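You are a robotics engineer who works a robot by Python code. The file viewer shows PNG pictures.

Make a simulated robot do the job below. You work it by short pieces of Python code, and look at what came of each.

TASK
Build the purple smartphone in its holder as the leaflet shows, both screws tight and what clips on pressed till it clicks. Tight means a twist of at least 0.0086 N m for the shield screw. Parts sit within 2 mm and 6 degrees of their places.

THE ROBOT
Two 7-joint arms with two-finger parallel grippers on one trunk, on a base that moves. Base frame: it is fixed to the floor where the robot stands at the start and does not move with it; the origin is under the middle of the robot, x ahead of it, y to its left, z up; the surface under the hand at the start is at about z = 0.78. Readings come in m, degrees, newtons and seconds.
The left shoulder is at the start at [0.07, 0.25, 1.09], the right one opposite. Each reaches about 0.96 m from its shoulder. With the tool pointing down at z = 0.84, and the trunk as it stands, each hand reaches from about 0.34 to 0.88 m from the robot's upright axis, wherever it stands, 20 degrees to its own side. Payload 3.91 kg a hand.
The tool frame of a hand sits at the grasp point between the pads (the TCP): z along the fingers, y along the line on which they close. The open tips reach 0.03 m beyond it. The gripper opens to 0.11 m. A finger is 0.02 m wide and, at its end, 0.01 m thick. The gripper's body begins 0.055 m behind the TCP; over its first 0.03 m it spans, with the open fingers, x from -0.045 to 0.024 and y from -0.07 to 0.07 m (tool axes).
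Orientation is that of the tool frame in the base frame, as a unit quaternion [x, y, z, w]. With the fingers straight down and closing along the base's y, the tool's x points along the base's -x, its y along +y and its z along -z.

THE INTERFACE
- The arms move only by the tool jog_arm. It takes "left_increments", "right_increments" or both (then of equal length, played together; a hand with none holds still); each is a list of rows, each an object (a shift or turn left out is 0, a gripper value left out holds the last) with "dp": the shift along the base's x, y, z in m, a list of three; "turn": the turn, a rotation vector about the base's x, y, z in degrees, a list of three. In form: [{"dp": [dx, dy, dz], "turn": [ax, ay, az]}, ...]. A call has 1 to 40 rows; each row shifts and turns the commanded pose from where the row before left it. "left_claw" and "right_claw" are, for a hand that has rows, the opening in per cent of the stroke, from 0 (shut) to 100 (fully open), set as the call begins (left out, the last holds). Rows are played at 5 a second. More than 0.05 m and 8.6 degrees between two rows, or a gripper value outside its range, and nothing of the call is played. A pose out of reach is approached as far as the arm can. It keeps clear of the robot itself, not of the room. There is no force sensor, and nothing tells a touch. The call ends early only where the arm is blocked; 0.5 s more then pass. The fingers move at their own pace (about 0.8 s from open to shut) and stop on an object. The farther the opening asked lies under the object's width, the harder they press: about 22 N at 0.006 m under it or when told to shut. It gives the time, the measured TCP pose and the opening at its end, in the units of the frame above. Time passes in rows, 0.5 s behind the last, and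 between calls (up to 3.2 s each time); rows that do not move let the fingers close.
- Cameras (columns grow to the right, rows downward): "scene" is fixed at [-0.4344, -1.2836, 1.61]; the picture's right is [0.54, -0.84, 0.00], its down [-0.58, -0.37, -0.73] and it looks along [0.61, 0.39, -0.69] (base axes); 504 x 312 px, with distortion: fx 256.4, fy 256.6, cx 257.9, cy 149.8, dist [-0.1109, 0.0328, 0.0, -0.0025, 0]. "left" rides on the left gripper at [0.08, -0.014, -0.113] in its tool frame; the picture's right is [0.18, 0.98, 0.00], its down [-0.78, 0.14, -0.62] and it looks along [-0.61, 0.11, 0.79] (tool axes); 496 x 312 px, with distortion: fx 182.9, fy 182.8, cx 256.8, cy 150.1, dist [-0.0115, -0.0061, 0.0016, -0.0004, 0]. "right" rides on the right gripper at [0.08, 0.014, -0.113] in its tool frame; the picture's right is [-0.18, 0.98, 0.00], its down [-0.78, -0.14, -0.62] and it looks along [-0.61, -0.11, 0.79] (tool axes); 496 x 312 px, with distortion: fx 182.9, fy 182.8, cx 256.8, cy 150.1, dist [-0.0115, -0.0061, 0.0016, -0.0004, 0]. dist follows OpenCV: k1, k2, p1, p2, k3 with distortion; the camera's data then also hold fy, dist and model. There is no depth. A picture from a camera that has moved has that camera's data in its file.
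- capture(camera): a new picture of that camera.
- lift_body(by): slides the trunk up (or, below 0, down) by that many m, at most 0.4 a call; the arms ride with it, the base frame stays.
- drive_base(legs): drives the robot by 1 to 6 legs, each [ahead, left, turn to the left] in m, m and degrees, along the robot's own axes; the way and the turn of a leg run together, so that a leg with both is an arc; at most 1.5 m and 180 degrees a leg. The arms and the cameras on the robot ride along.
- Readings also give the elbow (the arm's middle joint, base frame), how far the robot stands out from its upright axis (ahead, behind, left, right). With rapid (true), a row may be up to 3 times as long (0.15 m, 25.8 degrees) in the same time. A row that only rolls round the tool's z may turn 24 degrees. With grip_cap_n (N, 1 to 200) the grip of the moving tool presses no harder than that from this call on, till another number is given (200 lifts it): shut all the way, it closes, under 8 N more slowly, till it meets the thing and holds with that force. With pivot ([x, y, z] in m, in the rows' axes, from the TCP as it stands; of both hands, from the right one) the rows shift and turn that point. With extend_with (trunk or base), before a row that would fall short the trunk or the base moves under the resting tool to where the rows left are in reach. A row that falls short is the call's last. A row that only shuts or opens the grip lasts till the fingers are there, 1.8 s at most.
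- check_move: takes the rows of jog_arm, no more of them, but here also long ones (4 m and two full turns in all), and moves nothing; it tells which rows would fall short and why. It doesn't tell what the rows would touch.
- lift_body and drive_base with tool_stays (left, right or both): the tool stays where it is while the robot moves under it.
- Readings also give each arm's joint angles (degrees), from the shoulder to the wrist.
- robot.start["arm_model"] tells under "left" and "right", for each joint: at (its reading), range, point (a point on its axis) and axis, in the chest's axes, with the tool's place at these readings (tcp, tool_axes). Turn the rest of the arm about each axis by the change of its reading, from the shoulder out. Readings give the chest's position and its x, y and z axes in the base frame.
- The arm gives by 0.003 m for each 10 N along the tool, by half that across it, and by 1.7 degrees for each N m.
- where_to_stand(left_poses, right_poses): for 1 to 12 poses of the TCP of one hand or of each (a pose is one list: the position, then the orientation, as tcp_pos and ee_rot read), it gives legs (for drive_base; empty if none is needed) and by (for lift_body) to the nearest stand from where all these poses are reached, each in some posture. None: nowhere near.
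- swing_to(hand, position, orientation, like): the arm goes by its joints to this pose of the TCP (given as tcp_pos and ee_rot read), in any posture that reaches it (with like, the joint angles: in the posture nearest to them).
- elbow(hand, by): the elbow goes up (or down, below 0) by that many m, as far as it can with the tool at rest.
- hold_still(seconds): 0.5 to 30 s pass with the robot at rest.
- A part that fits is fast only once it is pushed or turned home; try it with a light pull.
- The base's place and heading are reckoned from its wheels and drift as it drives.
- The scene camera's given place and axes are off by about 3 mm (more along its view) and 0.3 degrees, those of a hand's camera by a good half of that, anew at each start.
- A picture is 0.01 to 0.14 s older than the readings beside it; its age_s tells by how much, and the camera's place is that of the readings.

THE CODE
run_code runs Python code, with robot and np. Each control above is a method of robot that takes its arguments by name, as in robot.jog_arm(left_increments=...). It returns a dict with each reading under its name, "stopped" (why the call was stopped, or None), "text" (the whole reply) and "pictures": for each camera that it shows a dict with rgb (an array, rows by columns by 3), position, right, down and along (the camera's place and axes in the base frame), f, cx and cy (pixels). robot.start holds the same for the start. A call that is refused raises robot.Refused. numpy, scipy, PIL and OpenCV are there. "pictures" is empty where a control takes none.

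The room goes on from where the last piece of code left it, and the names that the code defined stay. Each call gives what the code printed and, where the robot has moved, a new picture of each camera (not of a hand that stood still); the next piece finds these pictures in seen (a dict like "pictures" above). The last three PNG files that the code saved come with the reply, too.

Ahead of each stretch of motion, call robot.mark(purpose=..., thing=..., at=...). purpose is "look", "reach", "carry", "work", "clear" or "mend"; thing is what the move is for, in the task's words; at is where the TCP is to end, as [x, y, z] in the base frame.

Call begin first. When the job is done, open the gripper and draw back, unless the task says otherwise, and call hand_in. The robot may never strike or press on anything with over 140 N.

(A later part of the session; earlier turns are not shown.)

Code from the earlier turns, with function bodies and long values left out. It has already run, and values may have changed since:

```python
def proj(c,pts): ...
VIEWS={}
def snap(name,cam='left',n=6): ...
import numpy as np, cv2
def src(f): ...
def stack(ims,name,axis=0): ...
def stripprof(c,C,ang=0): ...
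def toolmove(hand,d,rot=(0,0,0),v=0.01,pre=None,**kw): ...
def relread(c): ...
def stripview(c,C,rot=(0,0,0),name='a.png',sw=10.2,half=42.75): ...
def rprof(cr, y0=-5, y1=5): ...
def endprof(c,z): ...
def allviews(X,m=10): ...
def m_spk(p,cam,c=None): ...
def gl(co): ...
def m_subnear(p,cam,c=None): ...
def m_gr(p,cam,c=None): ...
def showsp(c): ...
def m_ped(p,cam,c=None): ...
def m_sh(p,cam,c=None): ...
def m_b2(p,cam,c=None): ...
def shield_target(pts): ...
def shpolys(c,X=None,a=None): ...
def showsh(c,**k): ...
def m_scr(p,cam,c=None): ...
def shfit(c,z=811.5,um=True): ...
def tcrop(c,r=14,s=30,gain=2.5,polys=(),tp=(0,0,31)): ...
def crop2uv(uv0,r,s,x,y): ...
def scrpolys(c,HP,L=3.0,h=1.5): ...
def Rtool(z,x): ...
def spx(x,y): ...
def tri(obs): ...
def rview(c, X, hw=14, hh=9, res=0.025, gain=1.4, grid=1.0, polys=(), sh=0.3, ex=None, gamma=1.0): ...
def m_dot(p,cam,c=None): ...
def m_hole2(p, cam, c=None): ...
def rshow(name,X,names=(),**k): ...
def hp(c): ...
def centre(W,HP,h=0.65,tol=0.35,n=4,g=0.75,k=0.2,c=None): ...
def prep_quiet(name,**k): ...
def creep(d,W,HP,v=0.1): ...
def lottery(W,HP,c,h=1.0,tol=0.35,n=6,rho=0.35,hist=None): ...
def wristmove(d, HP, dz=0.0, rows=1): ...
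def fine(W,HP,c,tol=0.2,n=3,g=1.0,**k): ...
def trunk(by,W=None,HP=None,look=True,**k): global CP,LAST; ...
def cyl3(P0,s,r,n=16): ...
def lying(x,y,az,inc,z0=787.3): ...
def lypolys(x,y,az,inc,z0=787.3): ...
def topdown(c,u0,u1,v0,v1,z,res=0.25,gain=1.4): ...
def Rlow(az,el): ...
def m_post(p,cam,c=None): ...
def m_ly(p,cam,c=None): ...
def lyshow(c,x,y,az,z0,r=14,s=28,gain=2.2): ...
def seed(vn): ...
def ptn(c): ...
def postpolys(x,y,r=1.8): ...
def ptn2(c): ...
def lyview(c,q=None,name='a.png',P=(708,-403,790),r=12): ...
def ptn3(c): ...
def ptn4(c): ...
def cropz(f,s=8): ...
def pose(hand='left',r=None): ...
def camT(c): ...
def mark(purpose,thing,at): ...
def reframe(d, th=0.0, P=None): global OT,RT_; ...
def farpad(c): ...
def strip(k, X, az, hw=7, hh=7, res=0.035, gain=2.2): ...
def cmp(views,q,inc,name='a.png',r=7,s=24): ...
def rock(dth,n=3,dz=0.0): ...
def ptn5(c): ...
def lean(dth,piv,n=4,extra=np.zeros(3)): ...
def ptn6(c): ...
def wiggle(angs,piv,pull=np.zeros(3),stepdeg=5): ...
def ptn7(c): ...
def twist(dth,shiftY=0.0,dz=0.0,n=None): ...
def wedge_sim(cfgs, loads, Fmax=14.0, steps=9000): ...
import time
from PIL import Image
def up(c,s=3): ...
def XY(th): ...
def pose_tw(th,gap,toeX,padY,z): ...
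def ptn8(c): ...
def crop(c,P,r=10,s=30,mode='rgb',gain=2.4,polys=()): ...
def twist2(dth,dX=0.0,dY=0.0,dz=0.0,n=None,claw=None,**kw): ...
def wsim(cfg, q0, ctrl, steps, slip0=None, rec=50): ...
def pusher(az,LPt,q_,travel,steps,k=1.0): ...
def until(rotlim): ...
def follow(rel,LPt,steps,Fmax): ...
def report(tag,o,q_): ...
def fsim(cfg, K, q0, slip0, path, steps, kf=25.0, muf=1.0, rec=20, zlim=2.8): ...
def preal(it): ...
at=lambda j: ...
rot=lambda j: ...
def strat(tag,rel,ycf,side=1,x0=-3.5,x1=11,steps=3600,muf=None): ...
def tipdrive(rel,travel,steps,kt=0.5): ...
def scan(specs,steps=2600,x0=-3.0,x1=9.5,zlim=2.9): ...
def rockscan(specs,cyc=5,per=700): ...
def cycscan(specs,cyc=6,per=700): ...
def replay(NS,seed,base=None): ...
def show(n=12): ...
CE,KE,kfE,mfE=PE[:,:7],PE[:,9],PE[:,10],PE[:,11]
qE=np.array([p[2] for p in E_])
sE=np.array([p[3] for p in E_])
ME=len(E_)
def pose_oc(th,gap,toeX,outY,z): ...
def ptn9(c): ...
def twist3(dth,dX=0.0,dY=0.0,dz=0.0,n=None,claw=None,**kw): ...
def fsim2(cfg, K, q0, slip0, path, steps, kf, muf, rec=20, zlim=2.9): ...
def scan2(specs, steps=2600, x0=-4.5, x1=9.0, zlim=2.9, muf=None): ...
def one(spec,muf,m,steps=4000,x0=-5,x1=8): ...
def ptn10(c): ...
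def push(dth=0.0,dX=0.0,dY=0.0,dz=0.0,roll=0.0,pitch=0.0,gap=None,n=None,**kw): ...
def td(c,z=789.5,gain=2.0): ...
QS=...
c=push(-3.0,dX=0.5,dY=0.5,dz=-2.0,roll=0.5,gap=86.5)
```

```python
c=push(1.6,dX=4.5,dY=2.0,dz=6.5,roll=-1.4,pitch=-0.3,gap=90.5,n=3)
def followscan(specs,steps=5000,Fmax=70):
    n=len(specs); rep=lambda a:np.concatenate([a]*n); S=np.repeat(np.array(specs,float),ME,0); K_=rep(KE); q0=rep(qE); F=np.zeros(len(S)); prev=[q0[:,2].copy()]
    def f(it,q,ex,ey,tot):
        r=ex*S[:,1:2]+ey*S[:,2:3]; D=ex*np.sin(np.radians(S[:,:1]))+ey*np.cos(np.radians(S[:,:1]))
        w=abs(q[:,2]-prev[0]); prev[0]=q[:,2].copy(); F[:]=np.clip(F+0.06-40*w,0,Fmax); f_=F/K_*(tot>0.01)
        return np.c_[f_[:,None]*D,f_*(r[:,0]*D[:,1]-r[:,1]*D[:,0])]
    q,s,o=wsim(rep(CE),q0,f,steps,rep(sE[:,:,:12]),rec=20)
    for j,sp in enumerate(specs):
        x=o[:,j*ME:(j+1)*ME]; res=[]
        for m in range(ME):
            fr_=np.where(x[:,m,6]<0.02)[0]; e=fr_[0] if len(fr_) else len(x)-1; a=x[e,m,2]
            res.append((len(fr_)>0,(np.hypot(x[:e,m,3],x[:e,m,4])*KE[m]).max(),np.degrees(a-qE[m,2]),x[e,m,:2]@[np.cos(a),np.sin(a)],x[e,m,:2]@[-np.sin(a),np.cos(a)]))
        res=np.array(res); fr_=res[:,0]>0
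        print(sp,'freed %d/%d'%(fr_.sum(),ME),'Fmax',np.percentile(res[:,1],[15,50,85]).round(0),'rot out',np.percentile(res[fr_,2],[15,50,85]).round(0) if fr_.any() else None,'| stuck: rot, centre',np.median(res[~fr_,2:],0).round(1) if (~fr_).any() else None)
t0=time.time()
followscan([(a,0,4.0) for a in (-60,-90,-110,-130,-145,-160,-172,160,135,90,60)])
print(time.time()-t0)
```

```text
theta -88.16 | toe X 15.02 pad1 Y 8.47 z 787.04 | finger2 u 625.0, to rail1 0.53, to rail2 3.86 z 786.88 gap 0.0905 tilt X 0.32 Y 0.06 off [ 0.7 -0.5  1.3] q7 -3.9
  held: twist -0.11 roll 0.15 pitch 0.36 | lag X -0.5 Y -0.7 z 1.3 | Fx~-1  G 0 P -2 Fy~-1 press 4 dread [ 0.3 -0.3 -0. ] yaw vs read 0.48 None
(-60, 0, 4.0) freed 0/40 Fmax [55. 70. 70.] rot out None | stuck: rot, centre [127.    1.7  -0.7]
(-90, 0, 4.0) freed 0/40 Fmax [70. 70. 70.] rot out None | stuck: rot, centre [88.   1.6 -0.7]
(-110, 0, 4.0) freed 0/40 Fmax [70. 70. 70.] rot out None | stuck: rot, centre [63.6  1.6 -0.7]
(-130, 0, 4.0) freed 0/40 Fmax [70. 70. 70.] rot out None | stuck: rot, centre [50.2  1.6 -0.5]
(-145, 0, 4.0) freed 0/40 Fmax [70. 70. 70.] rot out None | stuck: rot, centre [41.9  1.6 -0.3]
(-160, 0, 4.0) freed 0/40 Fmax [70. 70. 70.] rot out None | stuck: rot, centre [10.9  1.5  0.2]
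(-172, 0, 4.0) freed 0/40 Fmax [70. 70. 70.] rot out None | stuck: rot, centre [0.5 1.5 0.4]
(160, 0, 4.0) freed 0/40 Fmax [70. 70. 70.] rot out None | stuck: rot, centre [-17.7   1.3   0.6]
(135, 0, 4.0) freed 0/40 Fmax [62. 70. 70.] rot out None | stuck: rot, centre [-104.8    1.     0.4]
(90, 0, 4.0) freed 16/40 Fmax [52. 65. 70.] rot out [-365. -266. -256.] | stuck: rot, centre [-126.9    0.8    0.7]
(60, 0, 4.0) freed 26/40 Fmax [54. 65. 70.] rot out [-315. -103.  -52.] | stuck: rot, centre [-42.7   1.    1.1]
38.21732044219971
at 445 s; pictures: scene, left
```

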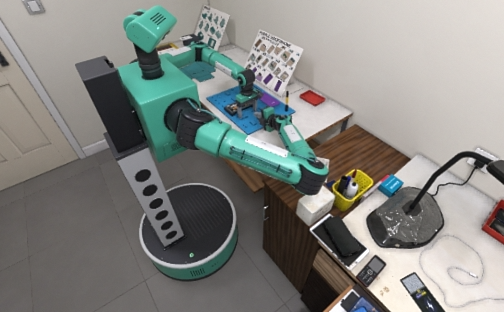

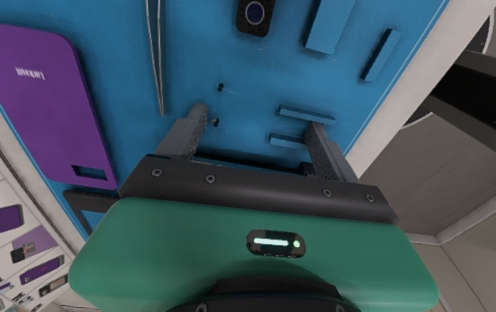

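```python
X=np.array([862,-520,850.])
cand=[]
for k,v in VIEWS.items():
    if 'f32' not in v or v.get('cam')=='scene': continue
    try:
        pts=np.array([[862,-520,790],[862,-520,850],[862,-520,915]])*1e-3; uv=proj(v,pts); d=(pts-v['position'])@v['along']
    except Exception as e: continue
    if (d>0.02).all() and (uv[:2,0]>5).all() and (uv[:2,0]<490).all() and (uv[:2,1]>5).all() and (uv[:2,1]<306).all(): cand.append((round(float(np.linalg.norm(pts[1]-v['position']))*1e3),k,v.get('cam'),(v['position']*1e3).round(0),uv.round(0).tolist()))
cand.sort(key=lambda x:x[0])
for x in cand[:25]: print(x)
cs=snap('sc_sd','scene',n=20)
uv=proj(cs,np.array([862,-520,850.])*1e-3).round().astype(int); print(uv)
Image.fromarray(cv2.resize(cs['rgb'][uv[1]-22:uv[1]+22,uv[0]-22:uv[0]+22],None,fx=16,fy=16,interpolation=cv2.INTER_CUBIC)).save('b.png')
```

```text
(165, 'f3', 'left', array([ 714., -529.,  923.]), [[141.0, 119.0], [101.0, 172.0], [22.0, 284.0]])
(166, 'f2', 'left', array([ 713., -529.,  923.]), [[141.0, 119.0], [100.0, 172.0], [21.0, 283.0]])
(172, 'f1', 'left', array([ 713., -530.,  935.]), [[146.0, 112.0], [111.0, 159.0], [40.0, 256.0]])
(223, 'sc5', 'left', array([ 700., -404.,  951.]), [[137.0, 160.0], [104.0, 203.0], [45.0, 285.0]])
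(228, 'pe3', 'left', array([ 660., -453.,  933.]), [[70.0, 144.0], [10.0, 192.0], [-10000.0, -10000.0]])
(230, 'pe2', 'left', array([ 658., -454.,  933.]), [[69.0, 148.0], [9.0, 197.0], [-10000.0, -10000.0]])
(231, 's_125', 'left', array([ 657., -454.,  933.]), [[70.0, 148.0], [10.0, 196.0], [-10000.0, -10000.0]])
(232, 'd_124', 'left', array([ 657., -454.,  935.]), [[71.0, 147.0], [12.0, 194.0], [-10000.0, -10000.0]])
(232, 'ph4', 'left', array([ 669., -433.,  945.]), [[103.0, 186.0], [54.0, 235.0], [-10000.0, -10000.0]])
(233, 'm2', 'left', array([ 704., -402.,  974.]), [[141.0, 144.0], [112.0, 180.0], [59.0, 246.0]])
(241, 'ph9', 'left', array([ 654., -438.,  939.]), [[110.0, 173.0], [69.0, 220.0], [2.0, 306.0]])
(242, 'pe1', 'left', array([ 653., -445.,  945.]), [[100.0, 162.0], [57.0, 207.0], [-14.0, 289.0]])
(242, 'd_131', 'left', array([ 649., -441.,  934.]), [[110.0, 178.0], [69.0, 227.0], [4.0, 314.0]])
(242, 'ph3', 'left', array([ 649., -440.,  934.]), [[109.0, 181.0], [67.0, 231.0], [2.0, 320.0]])
(242, 's_135', 'left', array([ 648., -442.,  933.]), [[107.0, 178.0], [65.0, 228.0], [-1.0, 316.0]])
(243, 's_132', 'left', array([ 647., -441.,  932.]), [[109.0, 180.0], [68.0, 230.0], [3.0, 318.0]])
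(243, 's_133', 'left', array([ 648., -440.,  933.]), [[109.0, 179.0], [67.0, 229.0], [2.0, 316.0]])
(243, 'ph2', 'left', array([ 647., -441.,  933.]), [[109.0, 179.0], [68.0, 229.0], [3.0, 316.0]])
(243, 'ph5', 'left', array([ 648., -440.,  933.]), [[106.0, 178.0], [63.0, 227.0], [-3.0, 315.0]])
(243, 's_136', 'left', array([ 648., -441.,  933.]), [[107.0, 178.0], [65.0, 227.0], [-1.0, 315.0]])
(243, 'ph6', 'left', array([ 649., -440.,  934.]), [[106.0, 178.0], [64.0, 227.0], [-3.0, 314.0]])
(244, 's_134', 'left', array([ 647., -440.,  933.]), [[108.0, 179.0], [67.0, 229.0], [3.0, 316.0]])
(246, 'ph1', 'left', array([ 649., -440.,  943.]), [[113.0, 172.0], [75.0, 218.0], [11.0, 300.0]])
(262, 's_96', 'left', array([ 626., -453.,  941.]), [[181.0, 208.0], [164.0, 254.0], [137.0, 330.0]])
(262, 'sd2', 'left', array([ 626., -452.,  941.]), [[181.0, 209.0], [165.0, 254.0], [138.0, 331.0]])
[289 102]
at 445 s; pictures: b.png
```

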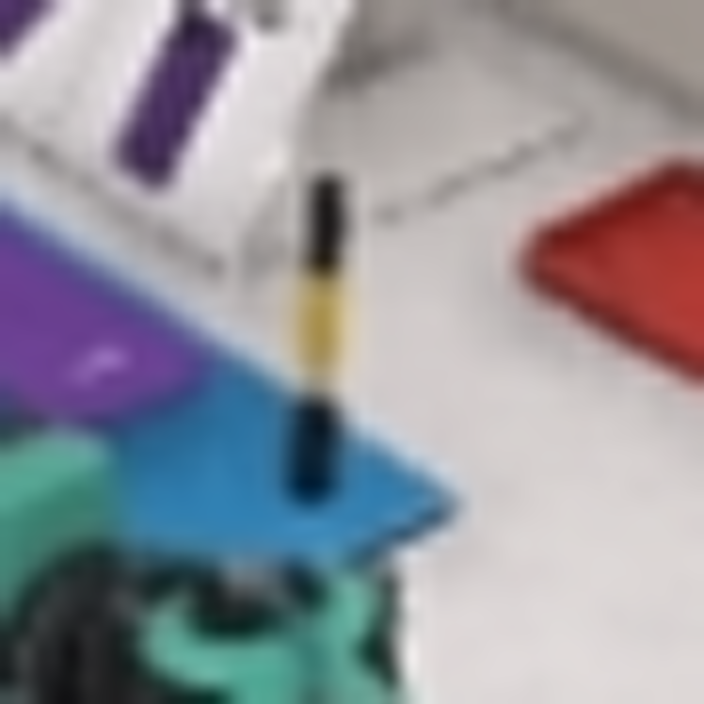

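```python
ims=[]
for k in ('f3','f1','sc5','m2','ph1'):
    ims.append(rview(VIEWS[k],(862,-520,852),hw=20,hh=72,res=0.11,gain=1.7,grid=0))
for im in ims:
    for z in range(780,925,10): y=int((852+72-z)/0.11); cv2.line(im,(0,y),(14,y),(255,0,0),1); cv2.putText(im,str(z),(16,y+4),0,0.45,(255,0,0),1)
stack(ims,'a.png',axis=1)
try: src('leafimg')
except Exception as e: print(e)
```

```text
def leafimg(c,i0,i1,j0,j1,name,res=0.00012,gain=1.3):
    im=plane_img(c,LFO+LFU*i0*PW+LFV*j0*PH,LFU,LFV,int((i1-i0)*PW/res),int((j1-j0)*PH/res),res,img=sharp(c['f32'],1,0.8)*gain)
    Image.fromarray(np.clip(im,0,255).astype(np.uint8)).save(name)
at 445 s; pictures: a.png
```

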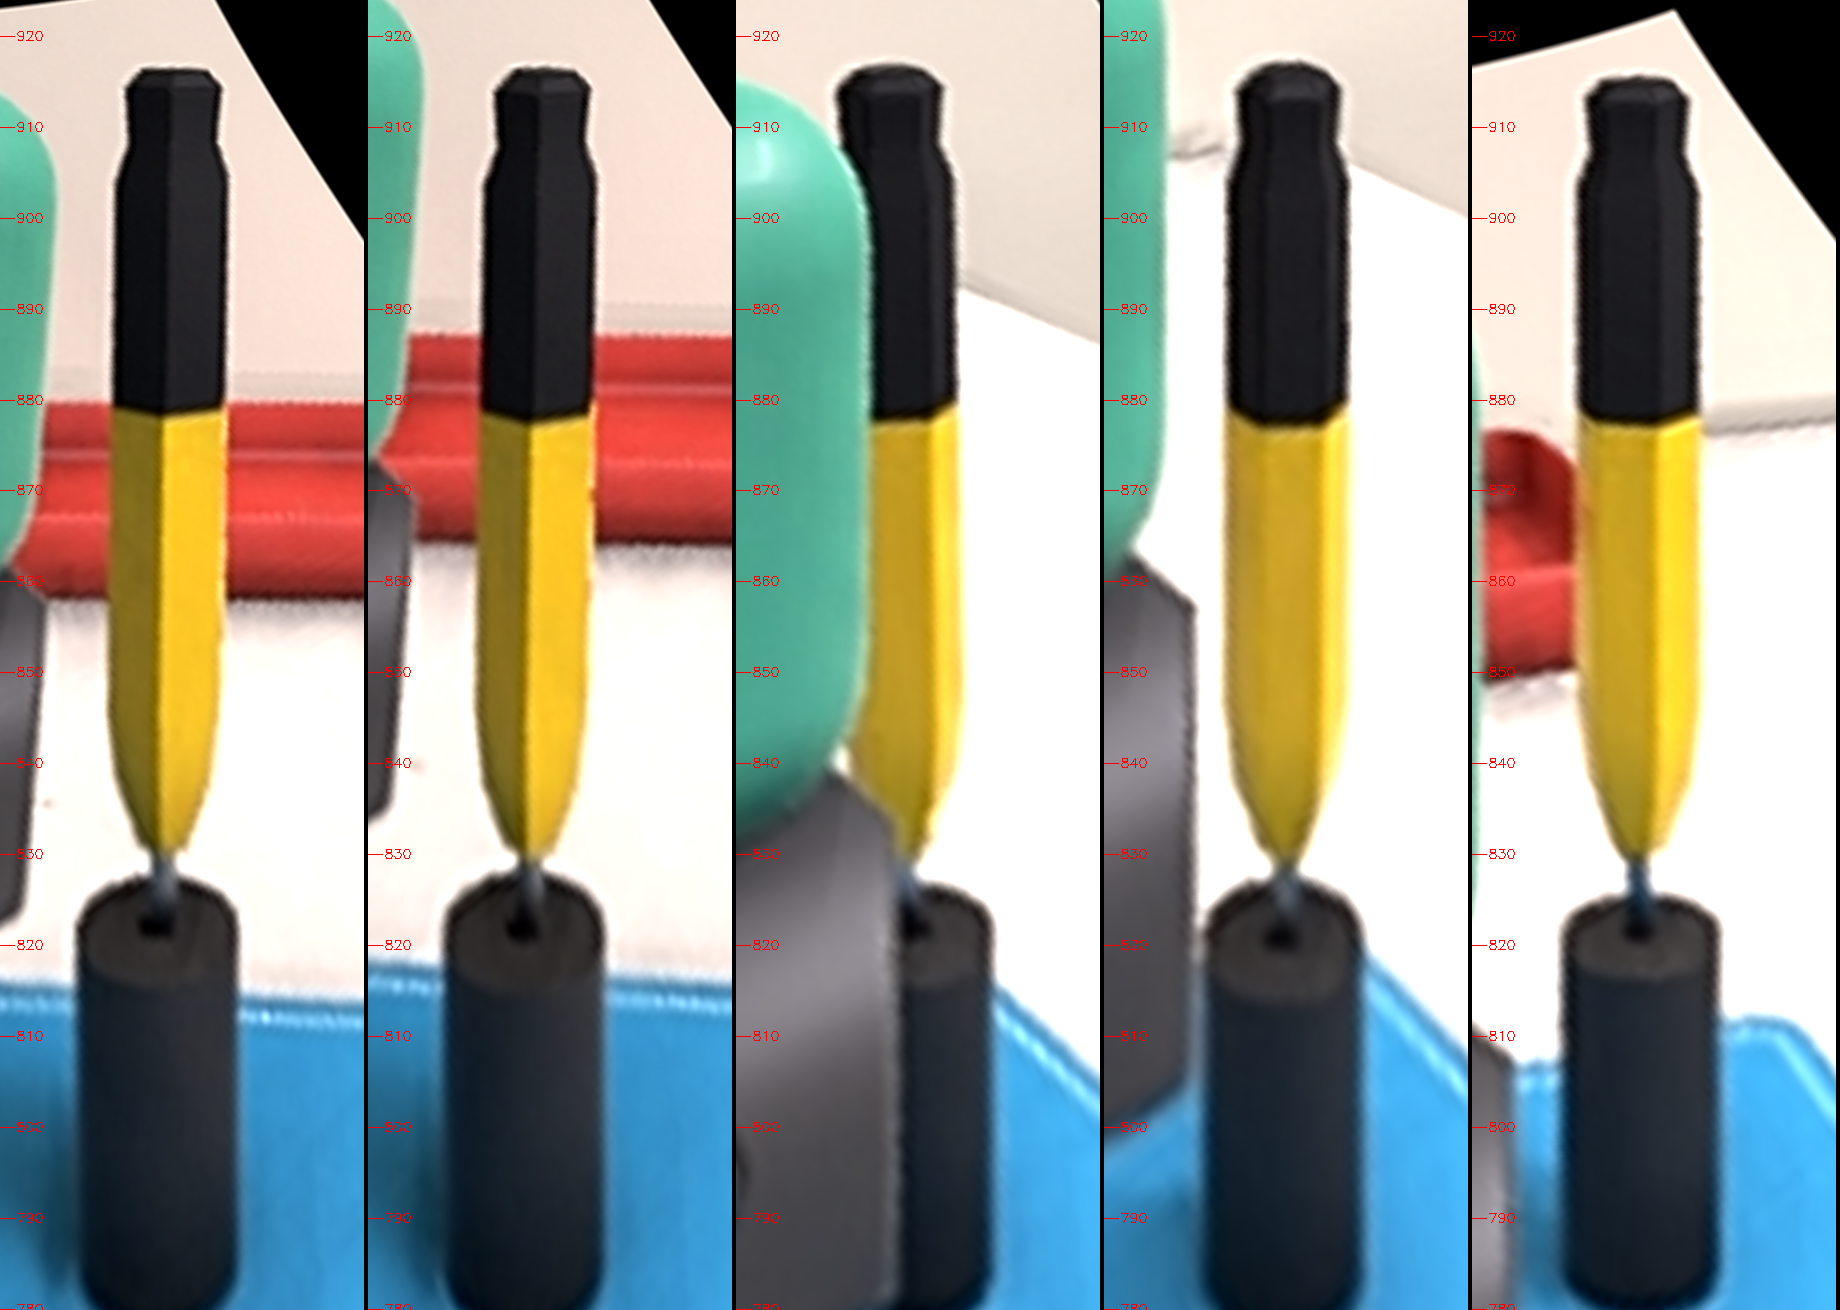

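```python
dot_=lambda a,b:a[...,0]*b[...,0]+a[...,1]*b[...,1]
class WS:
    # P columns: n,ri,ro,wr,phase,mu,thick,x0,y0,K,kf,muf,offX,offY,p_post,p_pad,az0 ; frame T about the post
    def __init__(s,P,q=None,slip=None):
        s.P=P; M=len(P); s.M=M; NB=13; s.bc=np.zeros((M,NB,2))+50; s.ba=np.zeros((M,NB)); s.bh=np.ones((M,NB,2))*0.1
        for m,(n,ri,ro,wr,ph) in enumerate(P[:,:5]):
            n=int(n); a=2*np.pi/n*(ph+np.arange(n)); s.bc[m,:n]=np.c_[np.cos(a),np.sin(a)]*(ri+ro)/2; s.ba[m,:n]=a; s.bh[m,:n]=[(ro-ri)/2,(ri+(ro-ri)*wr)*np.tan(np.pi/n)]
        s.mu=np.repeat(P[:,5:6],NB,1); s.mu[:,12]=P[:,11]; s.k=np.repeat(P[:,9:10],NB,1); s.k[:,12]=P[:,10]; s.pw=np.repeat(P[:,14:15],NB,1); s.pw[:,12]=P[:,15]; s.bh[:,12]=[6,4]
        a=np.radians(P[:,16]); s.q=np.c_[P[:,7]*np.cos(a)-P[:,8]*np.sin(a),P[:,7]*np.sin(a)+P[:,8]*np.cos(a),a] if q is None else q.copy()
        s.slip=np.zeros((M,2,NB)) if slip is None else slip.copy(); s.dq=np.zeros((M,3)); s.Ff=np.zeros((M,2)); s.yf=np.full(M,20.); s.prev=None; s.over=np.zeros(M,bool); s.zlim=2.9; s.wall=np.full(M,1.95); s.FP=np.zeros(M); s.pen=np.zeros(M); s.S=P[:,9]*P[:,14]
        s.Bx=np.stack([np.cos(s.ba),np.sin(s.ba)],-1); s.By=np.stack([-np.sin(s.ba),np.cos(s.ba)],-1)
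    def finger(s,th,tx,fy,y0=None):
        Xv=np.c_[np.cos(th),np.sin(th)]*np.ones((s.M,1)); Yv=np.c_[-Xv[:,1],Xv[:,0]]
        if y0 is not None: s.yf=y0*np.ones(s.M); s.prev=None; s.over[:]=False; s.slip[:,:,12]=0
        f=fy-dot_(s.Ff,Yv); wall=np.sqrt(np.maximum(s.wall**2-np.minimum(tx,0)**2,0)); yn=s.yf+np.clip(f*0.0012,-0.03,0.03); s.FP=np.where(yn<wall,np.maximum(-f,0),0); s.yf=np.maximum(yn,wall)
        cor=Xv*(tx*np.ones(s.M))[:,None]+Yv*s.yf[:,None]; s.bc[:,12]=cor-6*Xv+4*Yv; s.Bx[:,12]=Xv; s.By[:,12]=Yv; s.vb=0*cor if s.prev is None else cor-s.prev; s.prev=cor; s.Xv=Xv; s.Yv=Yv
    def nofinger(s): s.bc[:,12]=50; s.vb=np.zeros((s.M,2)); s.prev=None
    def step(s,E=None):
        q=s.q; M=s.M; ht=s.P[:,6]; Bx,By,bc,bh=s.Bx,s.By,s.bc,s.bh; sg=lambda x:np.clip(x/0.05,-1,1)
        ex=np.c_[np.cos(q[:,2]),np.sin(q[:,2])]; ey=np.c_[-ex[:,1],ex[:,0]]; W=np.zeros((M,3)); tot=np.zeros(M); Ff=np.zeros((M,2)); Ax=ex[:,None]; Ay=ey[:,None]
        c_=abs(dot_(Ax,Bx)); s_=abs(dot_(Ax,By))
        for si in range(2):
            h0=2.15 if si==0 else 0.82; h1=(ht/2 if si==0 else np.full(M,1.8))[:,None]
            cc=q[:,:2]+(0 if si==0 else ey*(ht/2+1.8)[:,None]); d=cc[:,None]-bc
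            dn=np.stack([dot_(Ax,d),dot_(Ay,d),dot_(Bx,d),dot_(By,d)],-1)
            pen=np.stack([h0+bh[...,0]*c_+bh[...,1]*s_,h1+bh[...,0]*s_+bh[...,1]*c_,bh[...,0]+h0*c_+h1*s_,bh[...,1]+h0*s_+h1*c_],-1)-abs(dn)
            k=pen.argmin(-1); dep=np.maximum(pen.min(-1),0)
            if si==1: s.over|=dep[:,12]>s.zlim; s.pen=dep[:,12].copy()
            dep[:,12]*=~s.over; kk=k[...,None]
            n=np.where(kk==0,Ax,np.where(kk==1,Ay,np.where(kk==2,Bx,By)))*np.sign(np.take_along_axis(dn,kk,-1))
            pb=bc+Bx*(bh[...,0]*sg(dot_(Bx,n)))[...,None]+By*(bh[...,1]*sg(dot_(By,n)))[...,None]
            pa=cc[:,None]-Ax*(h0*sg(dot_(Ax,n)))[...,None]-Ay*(h1*sg(dot_(Ay,n)))[...,None]
            t=np.stack([-n[...,1],n[...,0]],-1); ub=(kk<2); P=np.where(ub,pb-n*dep[...,None]/2,pa+n*dep[...,None]/2)
            lim=np.where(k==0,h1,np.where(k==1,h0,np.where(k==2,bh[...,1],bh[...,0]))); u=dot_(P-np.where(ub,cc[:,None],bc),t); P=P+t*(np.clip(u,-lim,lim)-u)[...,None]; r=P-q[:,None,:2]
            v=s.dq[:,None,:2]+s.dq[:,2,None,None]*np.stack([-r[...,1],r[...,0]],-1); v[:,12]-=s.vb; N=s.k*dep**s.pw
            s.slip[:,si]=np.clip(s.slip[:,si]-2.0*s.S[:,None]*dot_(v,t),-s.mu*N,s.mu*N)
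            f=n*N[...,None]+t*s.slip[:,si][...,None]; W[:,:2]+=f.sum(1); W[:,2]+=(r[...,0]*f[...,1]-r[...,1]*f[...,0]).sum(1); tot+=N[:,:12].sum(1); Ff+=f[:,12]
        if E is not None: W+=E(q,ex,ey,tot)
        dq=W/s.S[:,None]*[0.04,0.04,0.012]; s.dq=dq/np.maximum(1,np.abs(dq*[1,1,2]).max(1)/0.04)[:,None]; s.q=q+s.dq; s.tot=tot; s.Ff=Ff
    def tip(s):
        a=s.q[:,2]; T=s.q[:,:2]+np.c_[-np.sin(a),np.cos(a)]*(s.P[:,6]/2+3.6)[:,None]; return np.degrees(np.arctan2(T[:,1],T[:,0])),np.hypot(*T.T)
    def run(s,T,rate=110,y0=None):
        # T rows: theta,toeX,commanded Y ; returns Fx, Y, tip azimuth at each row
        out=[]; T=np.array(T,float)
        for j in range(len(T)-1):
            n=int(max(80,rate*min(abs(T[j+1,1]-T[j,1]),2.5)))+40
            for i in range(n):
                a=T[j]+(T[j+1]-T[j])*min(1,i/(n-40)); yc=a[2]+s.P[:,13]
                s.finger(np.radians(a[0]),a[1]+s.P[:,12],np.clip(3.7*(yc-s.yf),-26,26) if (i or j) else 0,y0=None if (i or j) else yc); s.step()
            out.append(np.c_[dot_(s.Ff,s.Xv)+s.FP,s.yf-s.P[:,13],s.tip()[0]])
        s.nofinger()
        for i in range(160): s.step()
        return np.array(out)
RUN1=[(-35,-3.5,2.1),(-39.4,-1.43,1.54),(-39.9,-1.01,4.28),(-40.7,-0.31,3.98),(-42.3,1.18,3.32),(-43.9,2.64,3.0),(-44.8,3.34,2.8),(-45.8,4.3,2.4),(-51.3,8.86,2.6)]
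RUN2=[(-75,-3.5,1.2),(-77.4,-0.98,0.7),(-78,-0.26,0.6),(-78.3,0.10,5.2),(-79.3,1.65,5.2),(-79.4,1.8,10),(-81,4.3,10)]
RUN3=[(-77,-0.3,1.6),(-78.6,1.68,1.8),(-79.6,2.64,1.6),(-80.2,3.26,2.3),(-80.7,4.0,5.3),(-83,7.5,4.5)]
PL2=[]
def replay2(NS,seed,base=None):
    rng=np.random.default_rng(seed); U=lambda a,b:rng.uniform(a,b,NS)
    if base is None:
        ri=U(0.9,1.1); P=np.c_[rng.choice([4,6,8,8,10,12],NS),ri,ri+U(0.65,0.95),rng.choice([0.5,1.0],NS),rng.choice([0,0.5],NS),U(0.3,1.0),U(1.1,1.5),U(1.3,1.7),U(-0.1,0.3),U(35,130),U(8,22),U(0.7,1.6),U(-1.5,-0.3),U(-0.3,0.4),rng.choice([1,1.5,2],NS),U(1.3,2.2),U(18,26)]
    else:
        P=base[rng.integers(0,len(base),NS)]; P=P+rng.normal(0,1,P.shape)*[0,0.02,0.03,0,0.01,0.05,0.05,0.05,0.05,6,1.2,0.1,0.12,0.1,0,0.1,1.5]; P[:,5]=np.clip(P[:,5],0.25,1.05); P[:,11]=np.maximum(P[:,11],0.6); P[:,10]=np.maximum(P[:,10],4)
    w=WS(P); w.nofinger()
    for i in range(150): w.step()
    az,r=w.tip(); ok=(w.tot>8)&(abs(az-90)<14); w=WS(P[ok],w.q[ok],w.slip[ok]); az=az[ok]
    o1=w.run(RUN1); a1,r1=w.tip(); h1=w.tot>8
    c1=(((o1[:6,:,0].T-[14,23,36,42,45,56])/6)**2).sum(1)+(((o1[[0,1,2,3,4,5,7],:,1].T-[1.24,2.18,2.48,3.12,2.6,2.5,4.42])/0.55)**2).sum(1)+((o1[3,:,2]-38)/12)**2+((a1-38)/10)**2+((az-90)/8)**2+200*~h1
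    keep=np.argsort(c1)[:max(60,len(c1)//3)]; w=WS(w.P[keep],w.q[keep],w.slip[keep]); c1=c1[keep]; o1=o1[:,keep]; a1=a1[keep]
    o2=w.run(RUN2); a2,r2=w.tip(); h2=w.tot>8
    c2=(((o2[:4,:,0].T-[8,26,30,35])/[7,12,7,6])**2).sum(1)+(((o2[2:4,:,1].T-[2.21,2.5])/0.55)**2).sum(1)+((o2[2,:,2]-27)/10)**2+((a2-6)/8)**2+((r2-5.0)/0.35)**2+100*~h2
    o3=w.run(RUN3); a3,r3=w.tip(); h3=w.tot>8
    c3=(((o3[:3,:,0].T-[3,21,47])/[6,6,7])**2).sum(1)+((a3-a2)/9)**2+100*~h3
    for m in range(w.M): PL2.append((c1[m]+c2[m]+c3[m],w.P[m],w.q[m],w.slip[m],(c1[m],c2[m],c3[m]),np.r_[o1[:6,m,0],o2[:4,m,0],o3[:4,m,0]],(a1[m],a2[m],a3[m]),w.tot[m]))
    PL2.sort(key=lambda x:x[0])
def show2(n=12,L=None):
    for cst,P,q,s,cs,F,az,tot in (L or PL2)[:n]:
        a=q[2]; print('%.0f'%cst,np.round(cs),'n%d ph%.1f wr%.1f mu%.2f K%.0f p%.1f kf%.0f/%.1f muf%.1f off%.1f,%.1f'%tuple(P[[0,4,3,5,9,14,10,15,11,12,13]]),F.round(0).astype(int),np.round(az),'(%.2f %.2f) N %.0f'%(q[:2]@[np.cos(a),np.sin(a)],q[:2]@[-np.sin(a),np.cos(a)],tot))
t0=time.time(); replay2(2400,1); show2(16); print(time.time()-t0)
```

```text
28 [11.  8.  9.] n12 ph0.5 wr0.5 mu1.00 K82 p1.5 kf21/1.6 muf1.1 off-1.2,-0.2 [10 18 35 30 43 60  1 31 34 48  7 35 60 92] [32.  1.  1.] (1.05 0.42) N 237
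34 [22.  7.  5.] n12 ph0.5 wr0.5 mu0.61 K72 p1.5 kf17/1.6 muf1.1 off-0.9,-0.3 [11 16 26 28 32 51  0 23 17 27  8 30 48 70] [29.  2. 16.] (1.73 0.46) N 123
38 [22. 10.  6.] n12 ph0.5 wr0.5 mu0.79 K54 p1.5 kf22/1.3 muf1.4 off-1.1,-0.2 [11 17 28 30 31 48  0 20 14 28 12 33 49 69] [27.  5.  4.] (1.36 0.85) N 168
42 [19.  8. 14.] n10 ph0.5 wr1.0 mu0.96 K61 p1.0 kf20/1.3 muf1.4 off-1.2,-0.1 [11 18 31 45 37 41 21 35 37 29 20 34 40 60] [50. 15. 12.] (1.62 0.46) N 231
46 [24. 22.  1.] n12 ph0.5 wr0.5 mu0.56 K78 p2.0 kf15/2.0 muf0.8 off-1.3,0.0 [ 4 10 27 34 51 52 25 47 43 51  3 25 47 88] [54.  2. -6.] (1.60 0.38) N 142
54 [35. 16.  3.] n10 ph0.5 wr0.5 mu0.75 K67 p1.0 kf14/1.8 muf1.1 off-0.9,-0.2 [ 5 10 15 29 46 48 30 48 37 31  9 28 45 74] [52.  5.  3.] (1.51 0.75) N 210
55 [21. 11. 23.] n10 ph0.5 wr0.5 mu0.86 K62 p1.0 kf15/2.0 muf1.3 off-1.1,0.2 [ 7 13 26 40 34 44 23 35 35 26 19 31 43 77] [ 52.  15. -17.] (1.63 0.33) N 160
60 [47. 10.  3.] n10 ph0.5 wr1.0 mu0.99 K41 p1.5 kf12/2.0 muf1.1 off-1.3,-0.0 [ 7 13 19 27 25 38 12 25 25 19  6 21 36 64] [48.  7.  5.] (1.23 0.78) N 126
61 [20. 31. 10.] n12 ph0.5 wr1.0 mu0.64 K81 p1.0 kf17/1.9 muf0.9 off-0.7,-0.2 [20 29 46 52 39 66 38 52 48 34 10 35 59 99] [51.  4.  4.] (1.61 0.91) N 296
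61 [32. 15. 14.] n10 ph0.5 wr1.0 mu0.97 K62 p1.0 kf19/1.5 muf0.9 off-1.5,-0.2 [ 3  8 21 43 36 43 17 32 32 54 21 34 45 65] [51. 14. 11.] (1.37 0.71) N 222
67 [24. 24. 20.] n12 ph0.0 wr0.5 mu0.89 K83 p1.0 kf21/1.5 muf0.8 off-1.1,-0.2 [ 7 13 20 52 38 52 11 47 46 57 20 36 50 78] [ 41.  11. -10.] (1.39 0.30) N 272
68 [52.  7.  9.] n12 ph0.5 wr1.0 mu0.72 K48 p1.0 kf16/1.6 muf1.3 off-1.3,-0.2 [12 18 26 22 25 35 17 30 24 24 16 23 34 49] [53. 13. 16.] (1.83 0.40) N 141
80 [60. 17.  3.] n10 ph0.5 wr1.0 mu0.80 K63 p1.0 kf20/1.5 muf1.3 off-1.3,0.0 [13 21 36 47 39 18 20 37 39 55 11 27 45 72] [50.  9.  6.] (1.37 0.75) N 201
81 [61. 19.  0.] n12 ph0.5 wr0.5 mu0.63 K79 p1.5 kf12/2.1 muf1.4 off-1.1,-0.1 [ 7 14 28 47 30 22 18 47 50 25  4 23 45 79] [48.  2.  2.] (1.38 0.94) N 210
84 [66. 17.  1.] n12 ph0.5 wr1.0 mu0.56 K97 p2.0 kf20/1.8 muf1.2 off-1.3,0.1 [ 6 13 29 46 42 16 26 48 43 34  0 20 41 78] [51. -3. -8.] (1.51 0.41) N 185
88 [18. 66.  3.] n10 ph0.5 wr0.5 mu0.68 K102 p1.5 kf22/1.9 muf0.8 off-1.5,0.0 [10 21 48 54 47 54  8 28 36 82  4 29 55 98] [42.  5.  3.] (1.30 0.83) N 273
42.102794885635376
at 445 s; pictures: none, as the robot has not moved
```

```python
t0=time.time()
replay2(2400,2); replay2(1000,3,np.array([p[1] for p in PL2[:45]])); replay2(900,4,np.array([p[1] for p in PL2[:60]])); show2(30); print(time.time()-t0)
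```

```text
15 [9. 3. 4.] n12 ph0.5 wr0.5 mu0.96 K87 p1.5 kf23/1.4 muf1.1 off-1.1,-0.4 [13 20 35 40 39 55  0 27 28 38  6 31 52 80] [29. -2. -4.] (1.29 0.37) N 218
16 [9. 3. 4.] n12 ph0.5 wr0.5 mu0.86 K81 p1.5 kf17/1.9 muf0.9 off-1.1,-0.1 [ 9 18 38 44 42 61  1 28 27 39  5 30 53 94] [33.  1. -3.] (1.24 0.35) N 239
17 [8. 3. 5.] n12 ph0.5 wr0.5 mu0.90 K78 p1.5 kf20/1.5 muf1.2 off-0.9,-0.4 [15 23 37 40 40 58  2 35 34 37  6 33 54 82] [30. -3. -6.] (1.31 0.35) N 205
17 [12.  4.  1.] n12 ph0.5 wr0.5 mu0.81 K82 p1.5 kf22/1.4 muf1.1 off-1.2,-0.2 [10 18 33 32 38 52  0 27 27 33  4 27 45 75] [31. -1. -6.] (1.27 0.36) N 209
17 [10.  5.  2.] n12 ph0.5 wr0.5 mu0.82 K84 p1.5 kf19/1.9 muf0.8 off-1.1,-0.1 [  9  18  39  45  42  64   0  23  24  40   2  26  55 102] [31. -2. -4.] (1.25 0.37) N 249
17 [9. 5. 3.] n12 ph0.5 wr0.5 mu0.97 K81 p1.5 kf21/1.5 muf1.1 off-1.0,-0.4 [13 21 35 40 38 58  0 21 20 35  5 31 52 84] [27. -3. -5.] (1.29 0.38) N 204
18 [11.  3.  4.] n12 ph0.5 wr0.5 mu0.99 K77 p1.5 kf21/1.6 muf1.1 off-1.2,-0.3 [ 9 18 36 33 42 59  0 24 26 36  5 31 54 87] [31.  0. -3.] (1.23 0.38) N 211
18 [12.  4.  2.] n12 ph0.5 wr0.5 mu0.92 K78 p1.5 kf22/1.5 muf1.1 off-1.2,-0.3 [10 18 32 36 35 54  0 23 22 33  3 28 49 79] [29. -3. -5.] (1.27 0.40) N 196
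19 [11.  3.  4.] n12 ph0.5 wr0.5 mu0.94 K78 p1.5 kf21/1.8 muf1.3 off-1.2,-0.2 [  9  18  38  35  44  62   0  26  30  38   4  31  55 101] [32.  0. -5.] (1.27 0.40) N 219
19 [11.  2.  6.] n12 ph0.5 wr0.5 mu0.98 K71 p1.5 kf21/1.5 muf1.1 off-1.2,-0.3 [10 17 32 37 37 55  1 29 29 35  7 33 54 81] [32.  1. -2.] (1.21 0.41) N 194
20 [12.  3.  5.] n12 ph0.5 wr0.5 mu0.90 K91 p1.5 kf21/1.6 muf1.2 off-1.1,-0.4 [10 19 37 29 43 59  0 25 27 38  6 31 55 86] [30. -1. -5.] (1.27 0.33) N 230
20 [11.  4.  5.] n12 ph0.5 wr0.5 mu0.93 K85 p1.5 kf23/1.6 muf1.2 off-1.2,-0.1 [12 21 40 35 45 64  0 30 34 40  4 32 56 99] [31. -1. -4.] (1.26 0.39) N 224
20 [12.  5.  3.] n12 ph0.5 wr0.5 mu0.97 K81 p1.5 kf21/1.7 muf1.3 off-1.3,-0.1 [ 8 17 36 33 43 62  0 21 26 40  3 29 55 94] [32. -0. -4.] (1.22 0.40) N 223
21 [10.  4.  7.] n12 ph0.5 wr0.5 mu0.67 K76 p1.5 kf18/1.8 muf1.3 off-1.0,-0.1 [11 19 35 37 37 60  0 27 26 33  8 33 58 90] [29.  2.  2.] (1.45 0.83) N 214
21 [11.  4.  6.] n12 ph0.5 wr0.5 mu0.64 K92 p1.5 kf17/1.7 muf1.1 off-1.0,-0.2 [10 18 33 38 35 55  0 24 22 32  9 33 54 84] [30.  3.  2.] (1.38 0.86) N 249
21 [13.  3.  5.] n12 ph0.5 wr0.5 mu1.00 K72 p1.5 kf21/1.4 muf1.1 off-1.2,-0.3 [ 9 16 31 45 35 52  0 28 26 34  7 33 51 77] [32.  1.  1.] (1.07 0.41) N 213
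21 [7. 7. 7.] n12 ph0.5 wr0.5 mu0.91 K81 p1.5 kf21/1.4 muf1.3 off-0.9,-0.3 [16 24 38 41 42 59  4 43 41 39  7 35 55 82] [31. -3. -6.] (1.29 0.35) N 216
21 [11.  5.  5.] n12 ph0.5 wr0.5 mu0.87 K87 p1.5 kf20/1.4 muf1.2 off-1.2,-0.4 [10 18 33 48 39 52  1 32 33 44  9 34 50 73] [32.  1.  0.] (1.09 0.41) N 234
22 [17.  4.  1.] n12 ph0.5 wr0.5 mu0.87 K73 p1.5 kf20/1.7 muf1.0 off-1.2,-0.1 [10 18 35 24 40 56  0 23 24 35  4 25 48 86] [31. -1. -4.] (1.26 0.39) N 200
22 [15.  6.  1.] n12 ph0.5 wr0.5 mu0.59 K83 p1.5 kf12/2.1 muf1.1 off-1.0,-0.4 [ 9 16 31 39 33 62  0 22 18 34  5 26 48 82] [30.  2.  4.] (1.56 0.84) N 202
22 [13.  4.  5.] n12 ph0.5 wr0.5 mu0.95 K70 p1.5 kf21/1.4 muf1.0 off-1.2,-0.3 [ 9 17 32 32 39 50  1 26 25 41  8 33 49 71] [33.  2.  1.] (1.11 0.39) N 217
22 [16.  4.  2.] n12 ph0.5 wr0.5 mu0.91 K77 p1.5 kf20/1.3 muf1.1 off-1.2,-0.4 [10 17 30 36 34 46  0 24 23 32  6 27 42 65] [30. -0. -3.] (1.26 0.38) N 197
22 [16.  3.  3.] n12 ph0.5 wr0.5 mu0.97 K76 p1.5 kf21/1.5 muf1.4 off-1.2,-0.3 [12 20 35 25 39 52  0 27 28 35  6 31 50 81] [30. -0. -4.] (1.30 0.36) N 193
22 [12.  7.  3.] n12 ph0.5 wr0.5 mu0.91 K84 p1.5 kf20/1.9 muf0.8 off-1.3,-0.1 [ 6 15 35 44 40 63  0 20 18 39  3 29 54 99] [33.  0. -2.] (1.22 0.41) N 236
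22 [10.  2. 10.] n12 ph0.5 wr0.5 mu0.84 K81 p1.5 kf19/1.3 muf0.7 off-0.9,-0.3 [15 22 36 48 38 54  5 35 33 37 13 37 52 22] [33.  2.  1.] (1.09 0.40) N 233
22 [14.  5.  3.] n12 ph0.5 wr0.5 mu0.94 K76 p1.5 kf20/1.6 muf1.1 off-1.3,-0.1 [ 8 15 31 41 35 53  0 25 27 41  5 31 52 81] [33.  1. -2.] (1.18 0.40) N 202
22 [11.  2.  9.] n12 ph0.5 wr0.5 mu0.95 K80 p1.5 kf20/1.5 muf1.1 off-1.1,-0.2 [11 18 31 36 35 55  2 32 32 35  9 36 56 81] [32.  1.  0.] (1.10 0.42) N 204
22 [12.  6.  4.] n12 ph0.5 wr0.5 mu0.98 K79 p1.5 kf21/1.4 muf1.2 off-1.2,-0.2 [ 9 16 30 43 37 51  0 26 27 45  6 32 51 75] [32.  0. -0.] (1.11 0.40) N 207
23 [10.  3. 10.] n12 ph0.5 wr0.5 mu0.70 K78 p1.5 kf16/1.9 muf1.3 off-0.9,-0.3 [12 19 34 36 37 61  1 28 27 33  9 34 61 95] [30.  2.  2.] (1.42 0.85) N 211
23 [11.  3.  9.] n12 ph0.5 wr0.5 mu0.96 K75 p1.5 kf20/1.6 muf1.1 off-1.1,-0.2 [ 9 17 32 38 37 59  1 30 32 36  7 35 59 90] [32.  1. -2.] (1.16 0.42) N 203
79.2019407749176
at 445 s; pictures: none, as the robot has not moved
```

```python
top2=PL2[:40:2]+[p for p in PL2[40:400] if p[1][0]!=12][:10]+[p for p in PL2[40:400] if p[1][0]==12 and p[1][5]<0.72][:10]
PE2=np.array([p[1] for p in top2]); qE2=np.array([p[2] for p in top2]); sE2=np.array([p[3] for p in top2]); M2=len(top2); print(M2,[round(p[0]) for p in top2[::5]])
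def mk(n,stiff=None,muf=None):
    P=np.concatenate([PE2]*n); 
    if stiff is not None: P[:,10]=P[:,9]*stiff; P[:,15]=P[:,14]
    if muf is not None: P[:,11]=muf
    return WS(P,np.concatenate([qE2]*n),np.concatenate([sE2]*n))
def fol(specs,steps=6000,Fmax=90):
    w=mk(len(specs)); w.nofinger(); S=np.repeat(np.array(specs,float),M2,0); F=np.zeros(w.M); q0=w.q.copy(); mx=np.zeros(w.M); out=np.full(w.M,np.nan); H=[]
    def E(q,ex,ey,tot):
        r=ey*S[:,1:2]; D=ex*np.sin(np.radians(S[:,:1]))+ey*np.cos(np.radians(S[:,:1])); f=F*(tot>1); return np.c_[f[:,None]*D,f*(r[:,0]*D[:,1]-r[:,1]*D[:,0])]
    for it in range(steps):
        F[:]=np.clip(F+0.12-60*abs(w.dq[:,2]),0,Fmax); w.step(E); live=np.isnan(out); mx=np.where(live,np.maximum(mx,F),mx); new=live&(w.tot<1); out[new]=-np.degrees(w.q[new,2]-q0[new,2]); H.append(F.copy())
    H=np.array(H)
    for j,sp in enumerate(specs):
        s=slice(j*M2,(j+1)*M2); f=~np.isnan(out[s]); print(sp,'freed %d/%d'%(f.sum(),M2),'Fmax',np.percentile(mx[s],[15,50,85]).round(0),'F mean',np.median(H[1000:,s][:,~f].mean(0)).round(0) if (~f).any() else None,'rot out',np.percentile(out[s][f],[15,50,85]).round(0) if f.any() else None,'rot stuck',np.median(-np.degrees(w.q[s,2]-q0[s,2])[~f]).round(0) if (~f).any() else None)
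def cap(specs,stiff,muf,x0=-4.5,x1=9.5,steps=2200):
    w=mk(len(specs),stiff,muf); S=np.repeat(np.array(specs,float),M2,0); th=w.q[:,2]+np.pi/2-np.radians(S[:,0]); w.wall=S[:,1].copy(); mx=np.zeros(w.M); mn=np.zeros(w.M); mp=np.zeros(w.M)
    for it in range(steps):
        tx=x0+(x1-x0)*it/steps; w.finger(th,np.full(w.M,tx),np.clip(3.7*(S[:,2]-w.yf),-22,22),y0=S[:,1] if it==0 else None); w.step(); mx=np.maximum(mx,dot_(w.Ff,w.Xv)+w.FP*0.9); mn=np.maximum(mn,dot_(w.Ff,w.Xv)); mp=np.maximum(mp,w.pen)
    w.nofinger()
    for i in range(100): w.step()
    for j,sp in enumerate(specs):
        s=slice(j*M2,(j+1)*M2); print('  ',sp,'freed %d/%d'%((w.tot[s]<2).sum(),M2),'Fx',np.percentile(mx[s],[15,50,85]).round(0),'on screw',np.percentile(mn[s],[50,85]).round(0),'pen',np.median(mp[s]).round(1))
t0=time.time()
fol([(90,4.2),(60,4.2),(52,4.2),(45,4.2),(45,3.0),(60,2.5)])
for stiff,muf in ((1,1.0),(1,0.6)):
    print('stiff',stiff,'mu',muf); cap([(rel,wl,wl) for rel in (103,140) for wl in (1.9,2.6,3.3)],stiff,muf)
print(time.time()-t0)
```

```text
40 [15, 20, 22, 23, 29, 32, 24, 25]
(90, 4.2) freed 0/40 Fmax [67. 83. 90.] F mean 68.0 rot out None rot stuck 614.0
(60, 4.2) freed 23/40 Fmax [68. 84. 90.] F mean 89.0 rot out [65. 76. 86.] rot stuck 71.0
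(52, 4.2) freed 24/40 Fmax [75. 87. 90.] F mean 90.0 rot out [61. 64. 78.] rot stuck 29.0
(45, 4.2) freed 17/40 Fmax [84. 90. 90.] F mean 90.0 rot out [58. 60. 74.] rot stuck 25.0
(45, 3.0) freed 0/40 Fmax [90. 90. 90.] F mean 90.0 rot out None rot stuck 12.0
(60, 2.5) freed 1/40 Fmax [90. 90. 90.] F mean 90.0 rot out [57. 57. 57.] rot stuck 15.0
stiff 1 mu 1.0
   (103, 1.9, 1.9) freed 40/40 Fx [125. 155. 177.] on screw [155. 177.] pen 1.6
   (103, 2.6, 2.6) freed 40/40 Fx [103. 130. 150.] on screw [124. 140.] pen 1.4
   (103, 3.3, 3.3) freed 27/40 Fx [ 87. 110. 134.] on screw [ 99. 109.] pen 1.1
   (140, 1.9, 1.9) freed 21/40 Fx [ 94. 120. 135.] on screw [120. 135.] pen 1.2
   (140, 2.6, 2.6) freed 16/40 Fx [ 80.  93. 104.] on screw [ 93. 104.] pen 1.0
   (140, 3.3, 3.3) freed 0/40 Fx [50. 55. 65.] on screw [55. 65.] pen 0.7
stiff 1 mu 0.6
   (103, 1.9, 1.9) freed 29/40 Fx [125. 147. 163.] on screw [147. 163.] pen 1.6
   (103, 2.6, 2.6) freed 24/40 Fx [ 99. 123. 136.] on screw [123. 136.] pen 1.4
   (103, 3.3, 3.3) freed 19/40 Fx [ 85. 101. 121.] on screw [ 98. 109.] pen 1.1
   (140, 1.9, 1.9) freed 18/40 Fx [ 93. 101. 108.] on screw [101. 108.] pen 1.2
   (140, 2.6, 2.6) freed 4/40 Fx [74. 81. 89.] on screw [81. 89.] pen 1.0
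   (140, 3.3, 3.3) freed 0/40 Fx [30. 47. 55.] on screw [47. 55.] pen 0.7
22.094054222106934
at 445 s; pictures: none, as the robot has not moved
```

```python
def rock2(specs,cyc=8,per=700):
    # spec: lateral max, lateral min, drag ratio, extra steady pull, fixed(1)/following(0)
    w=mk(len(specs)); w.nofinger(); S=np.repeat(np.array(specs,float),M2,0); q0=w.q.copy(); out=np.full(w.M,np.nan); lo=np.zeros(w.M); hi=np.zeros(w.M); it=0
    def E(q,ex,ey,tot):
        ph=0.5-0.5*np.cos(2*np.pi*it/per); L=np.where(it<per/2,S[:,0]*ph,S[:,1]+(S[:,0]-S[:,1])*ph); A=S[:,2]*abs(L)+S[:,3]
        F=(ex*L[:,None]+ey*A[:,None])*(tot>1)[:,None]; r=ey*4.2; return np.c_[F,r[:,0]*F[:,1]-r[:,1]*F[:,0]]
    for it in range(cyc*per):
        w.step(E); new=np.isnan(out)&(w.tot<1); out[new]=it/per; ro=-np.degrees(w.q[:,2]-q0[:,2])
        if it==(cyc-1)*per: lo=ro.copy(); hi=ro.copy()
        lo=np.minimum(lo,ro); hi=np.maximum(hi,ro)
    for j,sp in enumerate(specs):
        s=slice(j*M2,(j+1)*M2); f=~np.isnan(out[s]); a=w.q[s,2]; cx=w.q[s,0]*np.cos(a)+w.q[s,1]*np.sin(a); cy=-w.q[s,0]*np.sin(a)+w.q[s,1]*np.cos(a)
        print(sp,'freed %d/%d'%(f.sum(),M2),'cycles',np.percentile(out[s][f],[50,85]).round(1) if f.any() else None,'last range',np.median(lo[s][~f]).round(),np.median(hi[s][~f]).round(),'centre',np.median(cx[~f]).round(2),np.median(cy[~f]).round(2))
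t0=time.time()
rock2([(55,-55,0.65,0),(55,0,0.65,0),(55,-55,0,0),(44,-44,0,30),(44,-44,0,44),(65,0,0.65,0),(65,-65,0.65,0),(55,0,0.9,0),(55,-55,0.9,0),(65,0,0.9,0)])
print(time.time()-t0)
```

```text
(55, -55, 0.65, 0) freed 25/40 cycles [1.6 3.4] last range -92.0 1.0 centre 1.72 -0.56
(55, 0, 0.65, 0) freed 4/40 cycles [0.5 0.6] last range 5.0 22.0 centre 1.25 0.67
(55, -55, 0, 0) freed 20/40 cycles [2.6 2.8] last range -43.0 41.0 centre 1.62 -0.44
(44, -44, 0, 30) freed 9/40 cycles [3.5 6.3] last range -76.0 1.0 centre 1.7 -0.41
(44, -44, 0, 44) freed 6/40 cycles [3.6 6.1] last range -143.0 -82.0 centre 1.75 -0.4
(65, 0, 0.65, 0) freed 19/40 cycles [0.5 0.6] last range 11.0 27.0 centre 1.16 0.64
(65, -65, 0.65, 0) freed 40/40 cycles [1.5 3.6] last range nan nan centre nan nan
(55, 0, 0.9, 0) freed 4/40 cycles [0.5 1.1] last range 5.0 21.0 centre 1.23 0.68
(55, -55, 0.9, 0) freed 22/40 cycles [1.6 3.6] last range -268.0 -193.0 centre 1.57 -0.34
(65, 0, 0.9, 0) freed 18/40 cycles [0.5 0.5] last range 11.0 26.0 centre 1.16 0.65
18.27784276008606
at 445 s; pictures: none, as the robot has not moved
```

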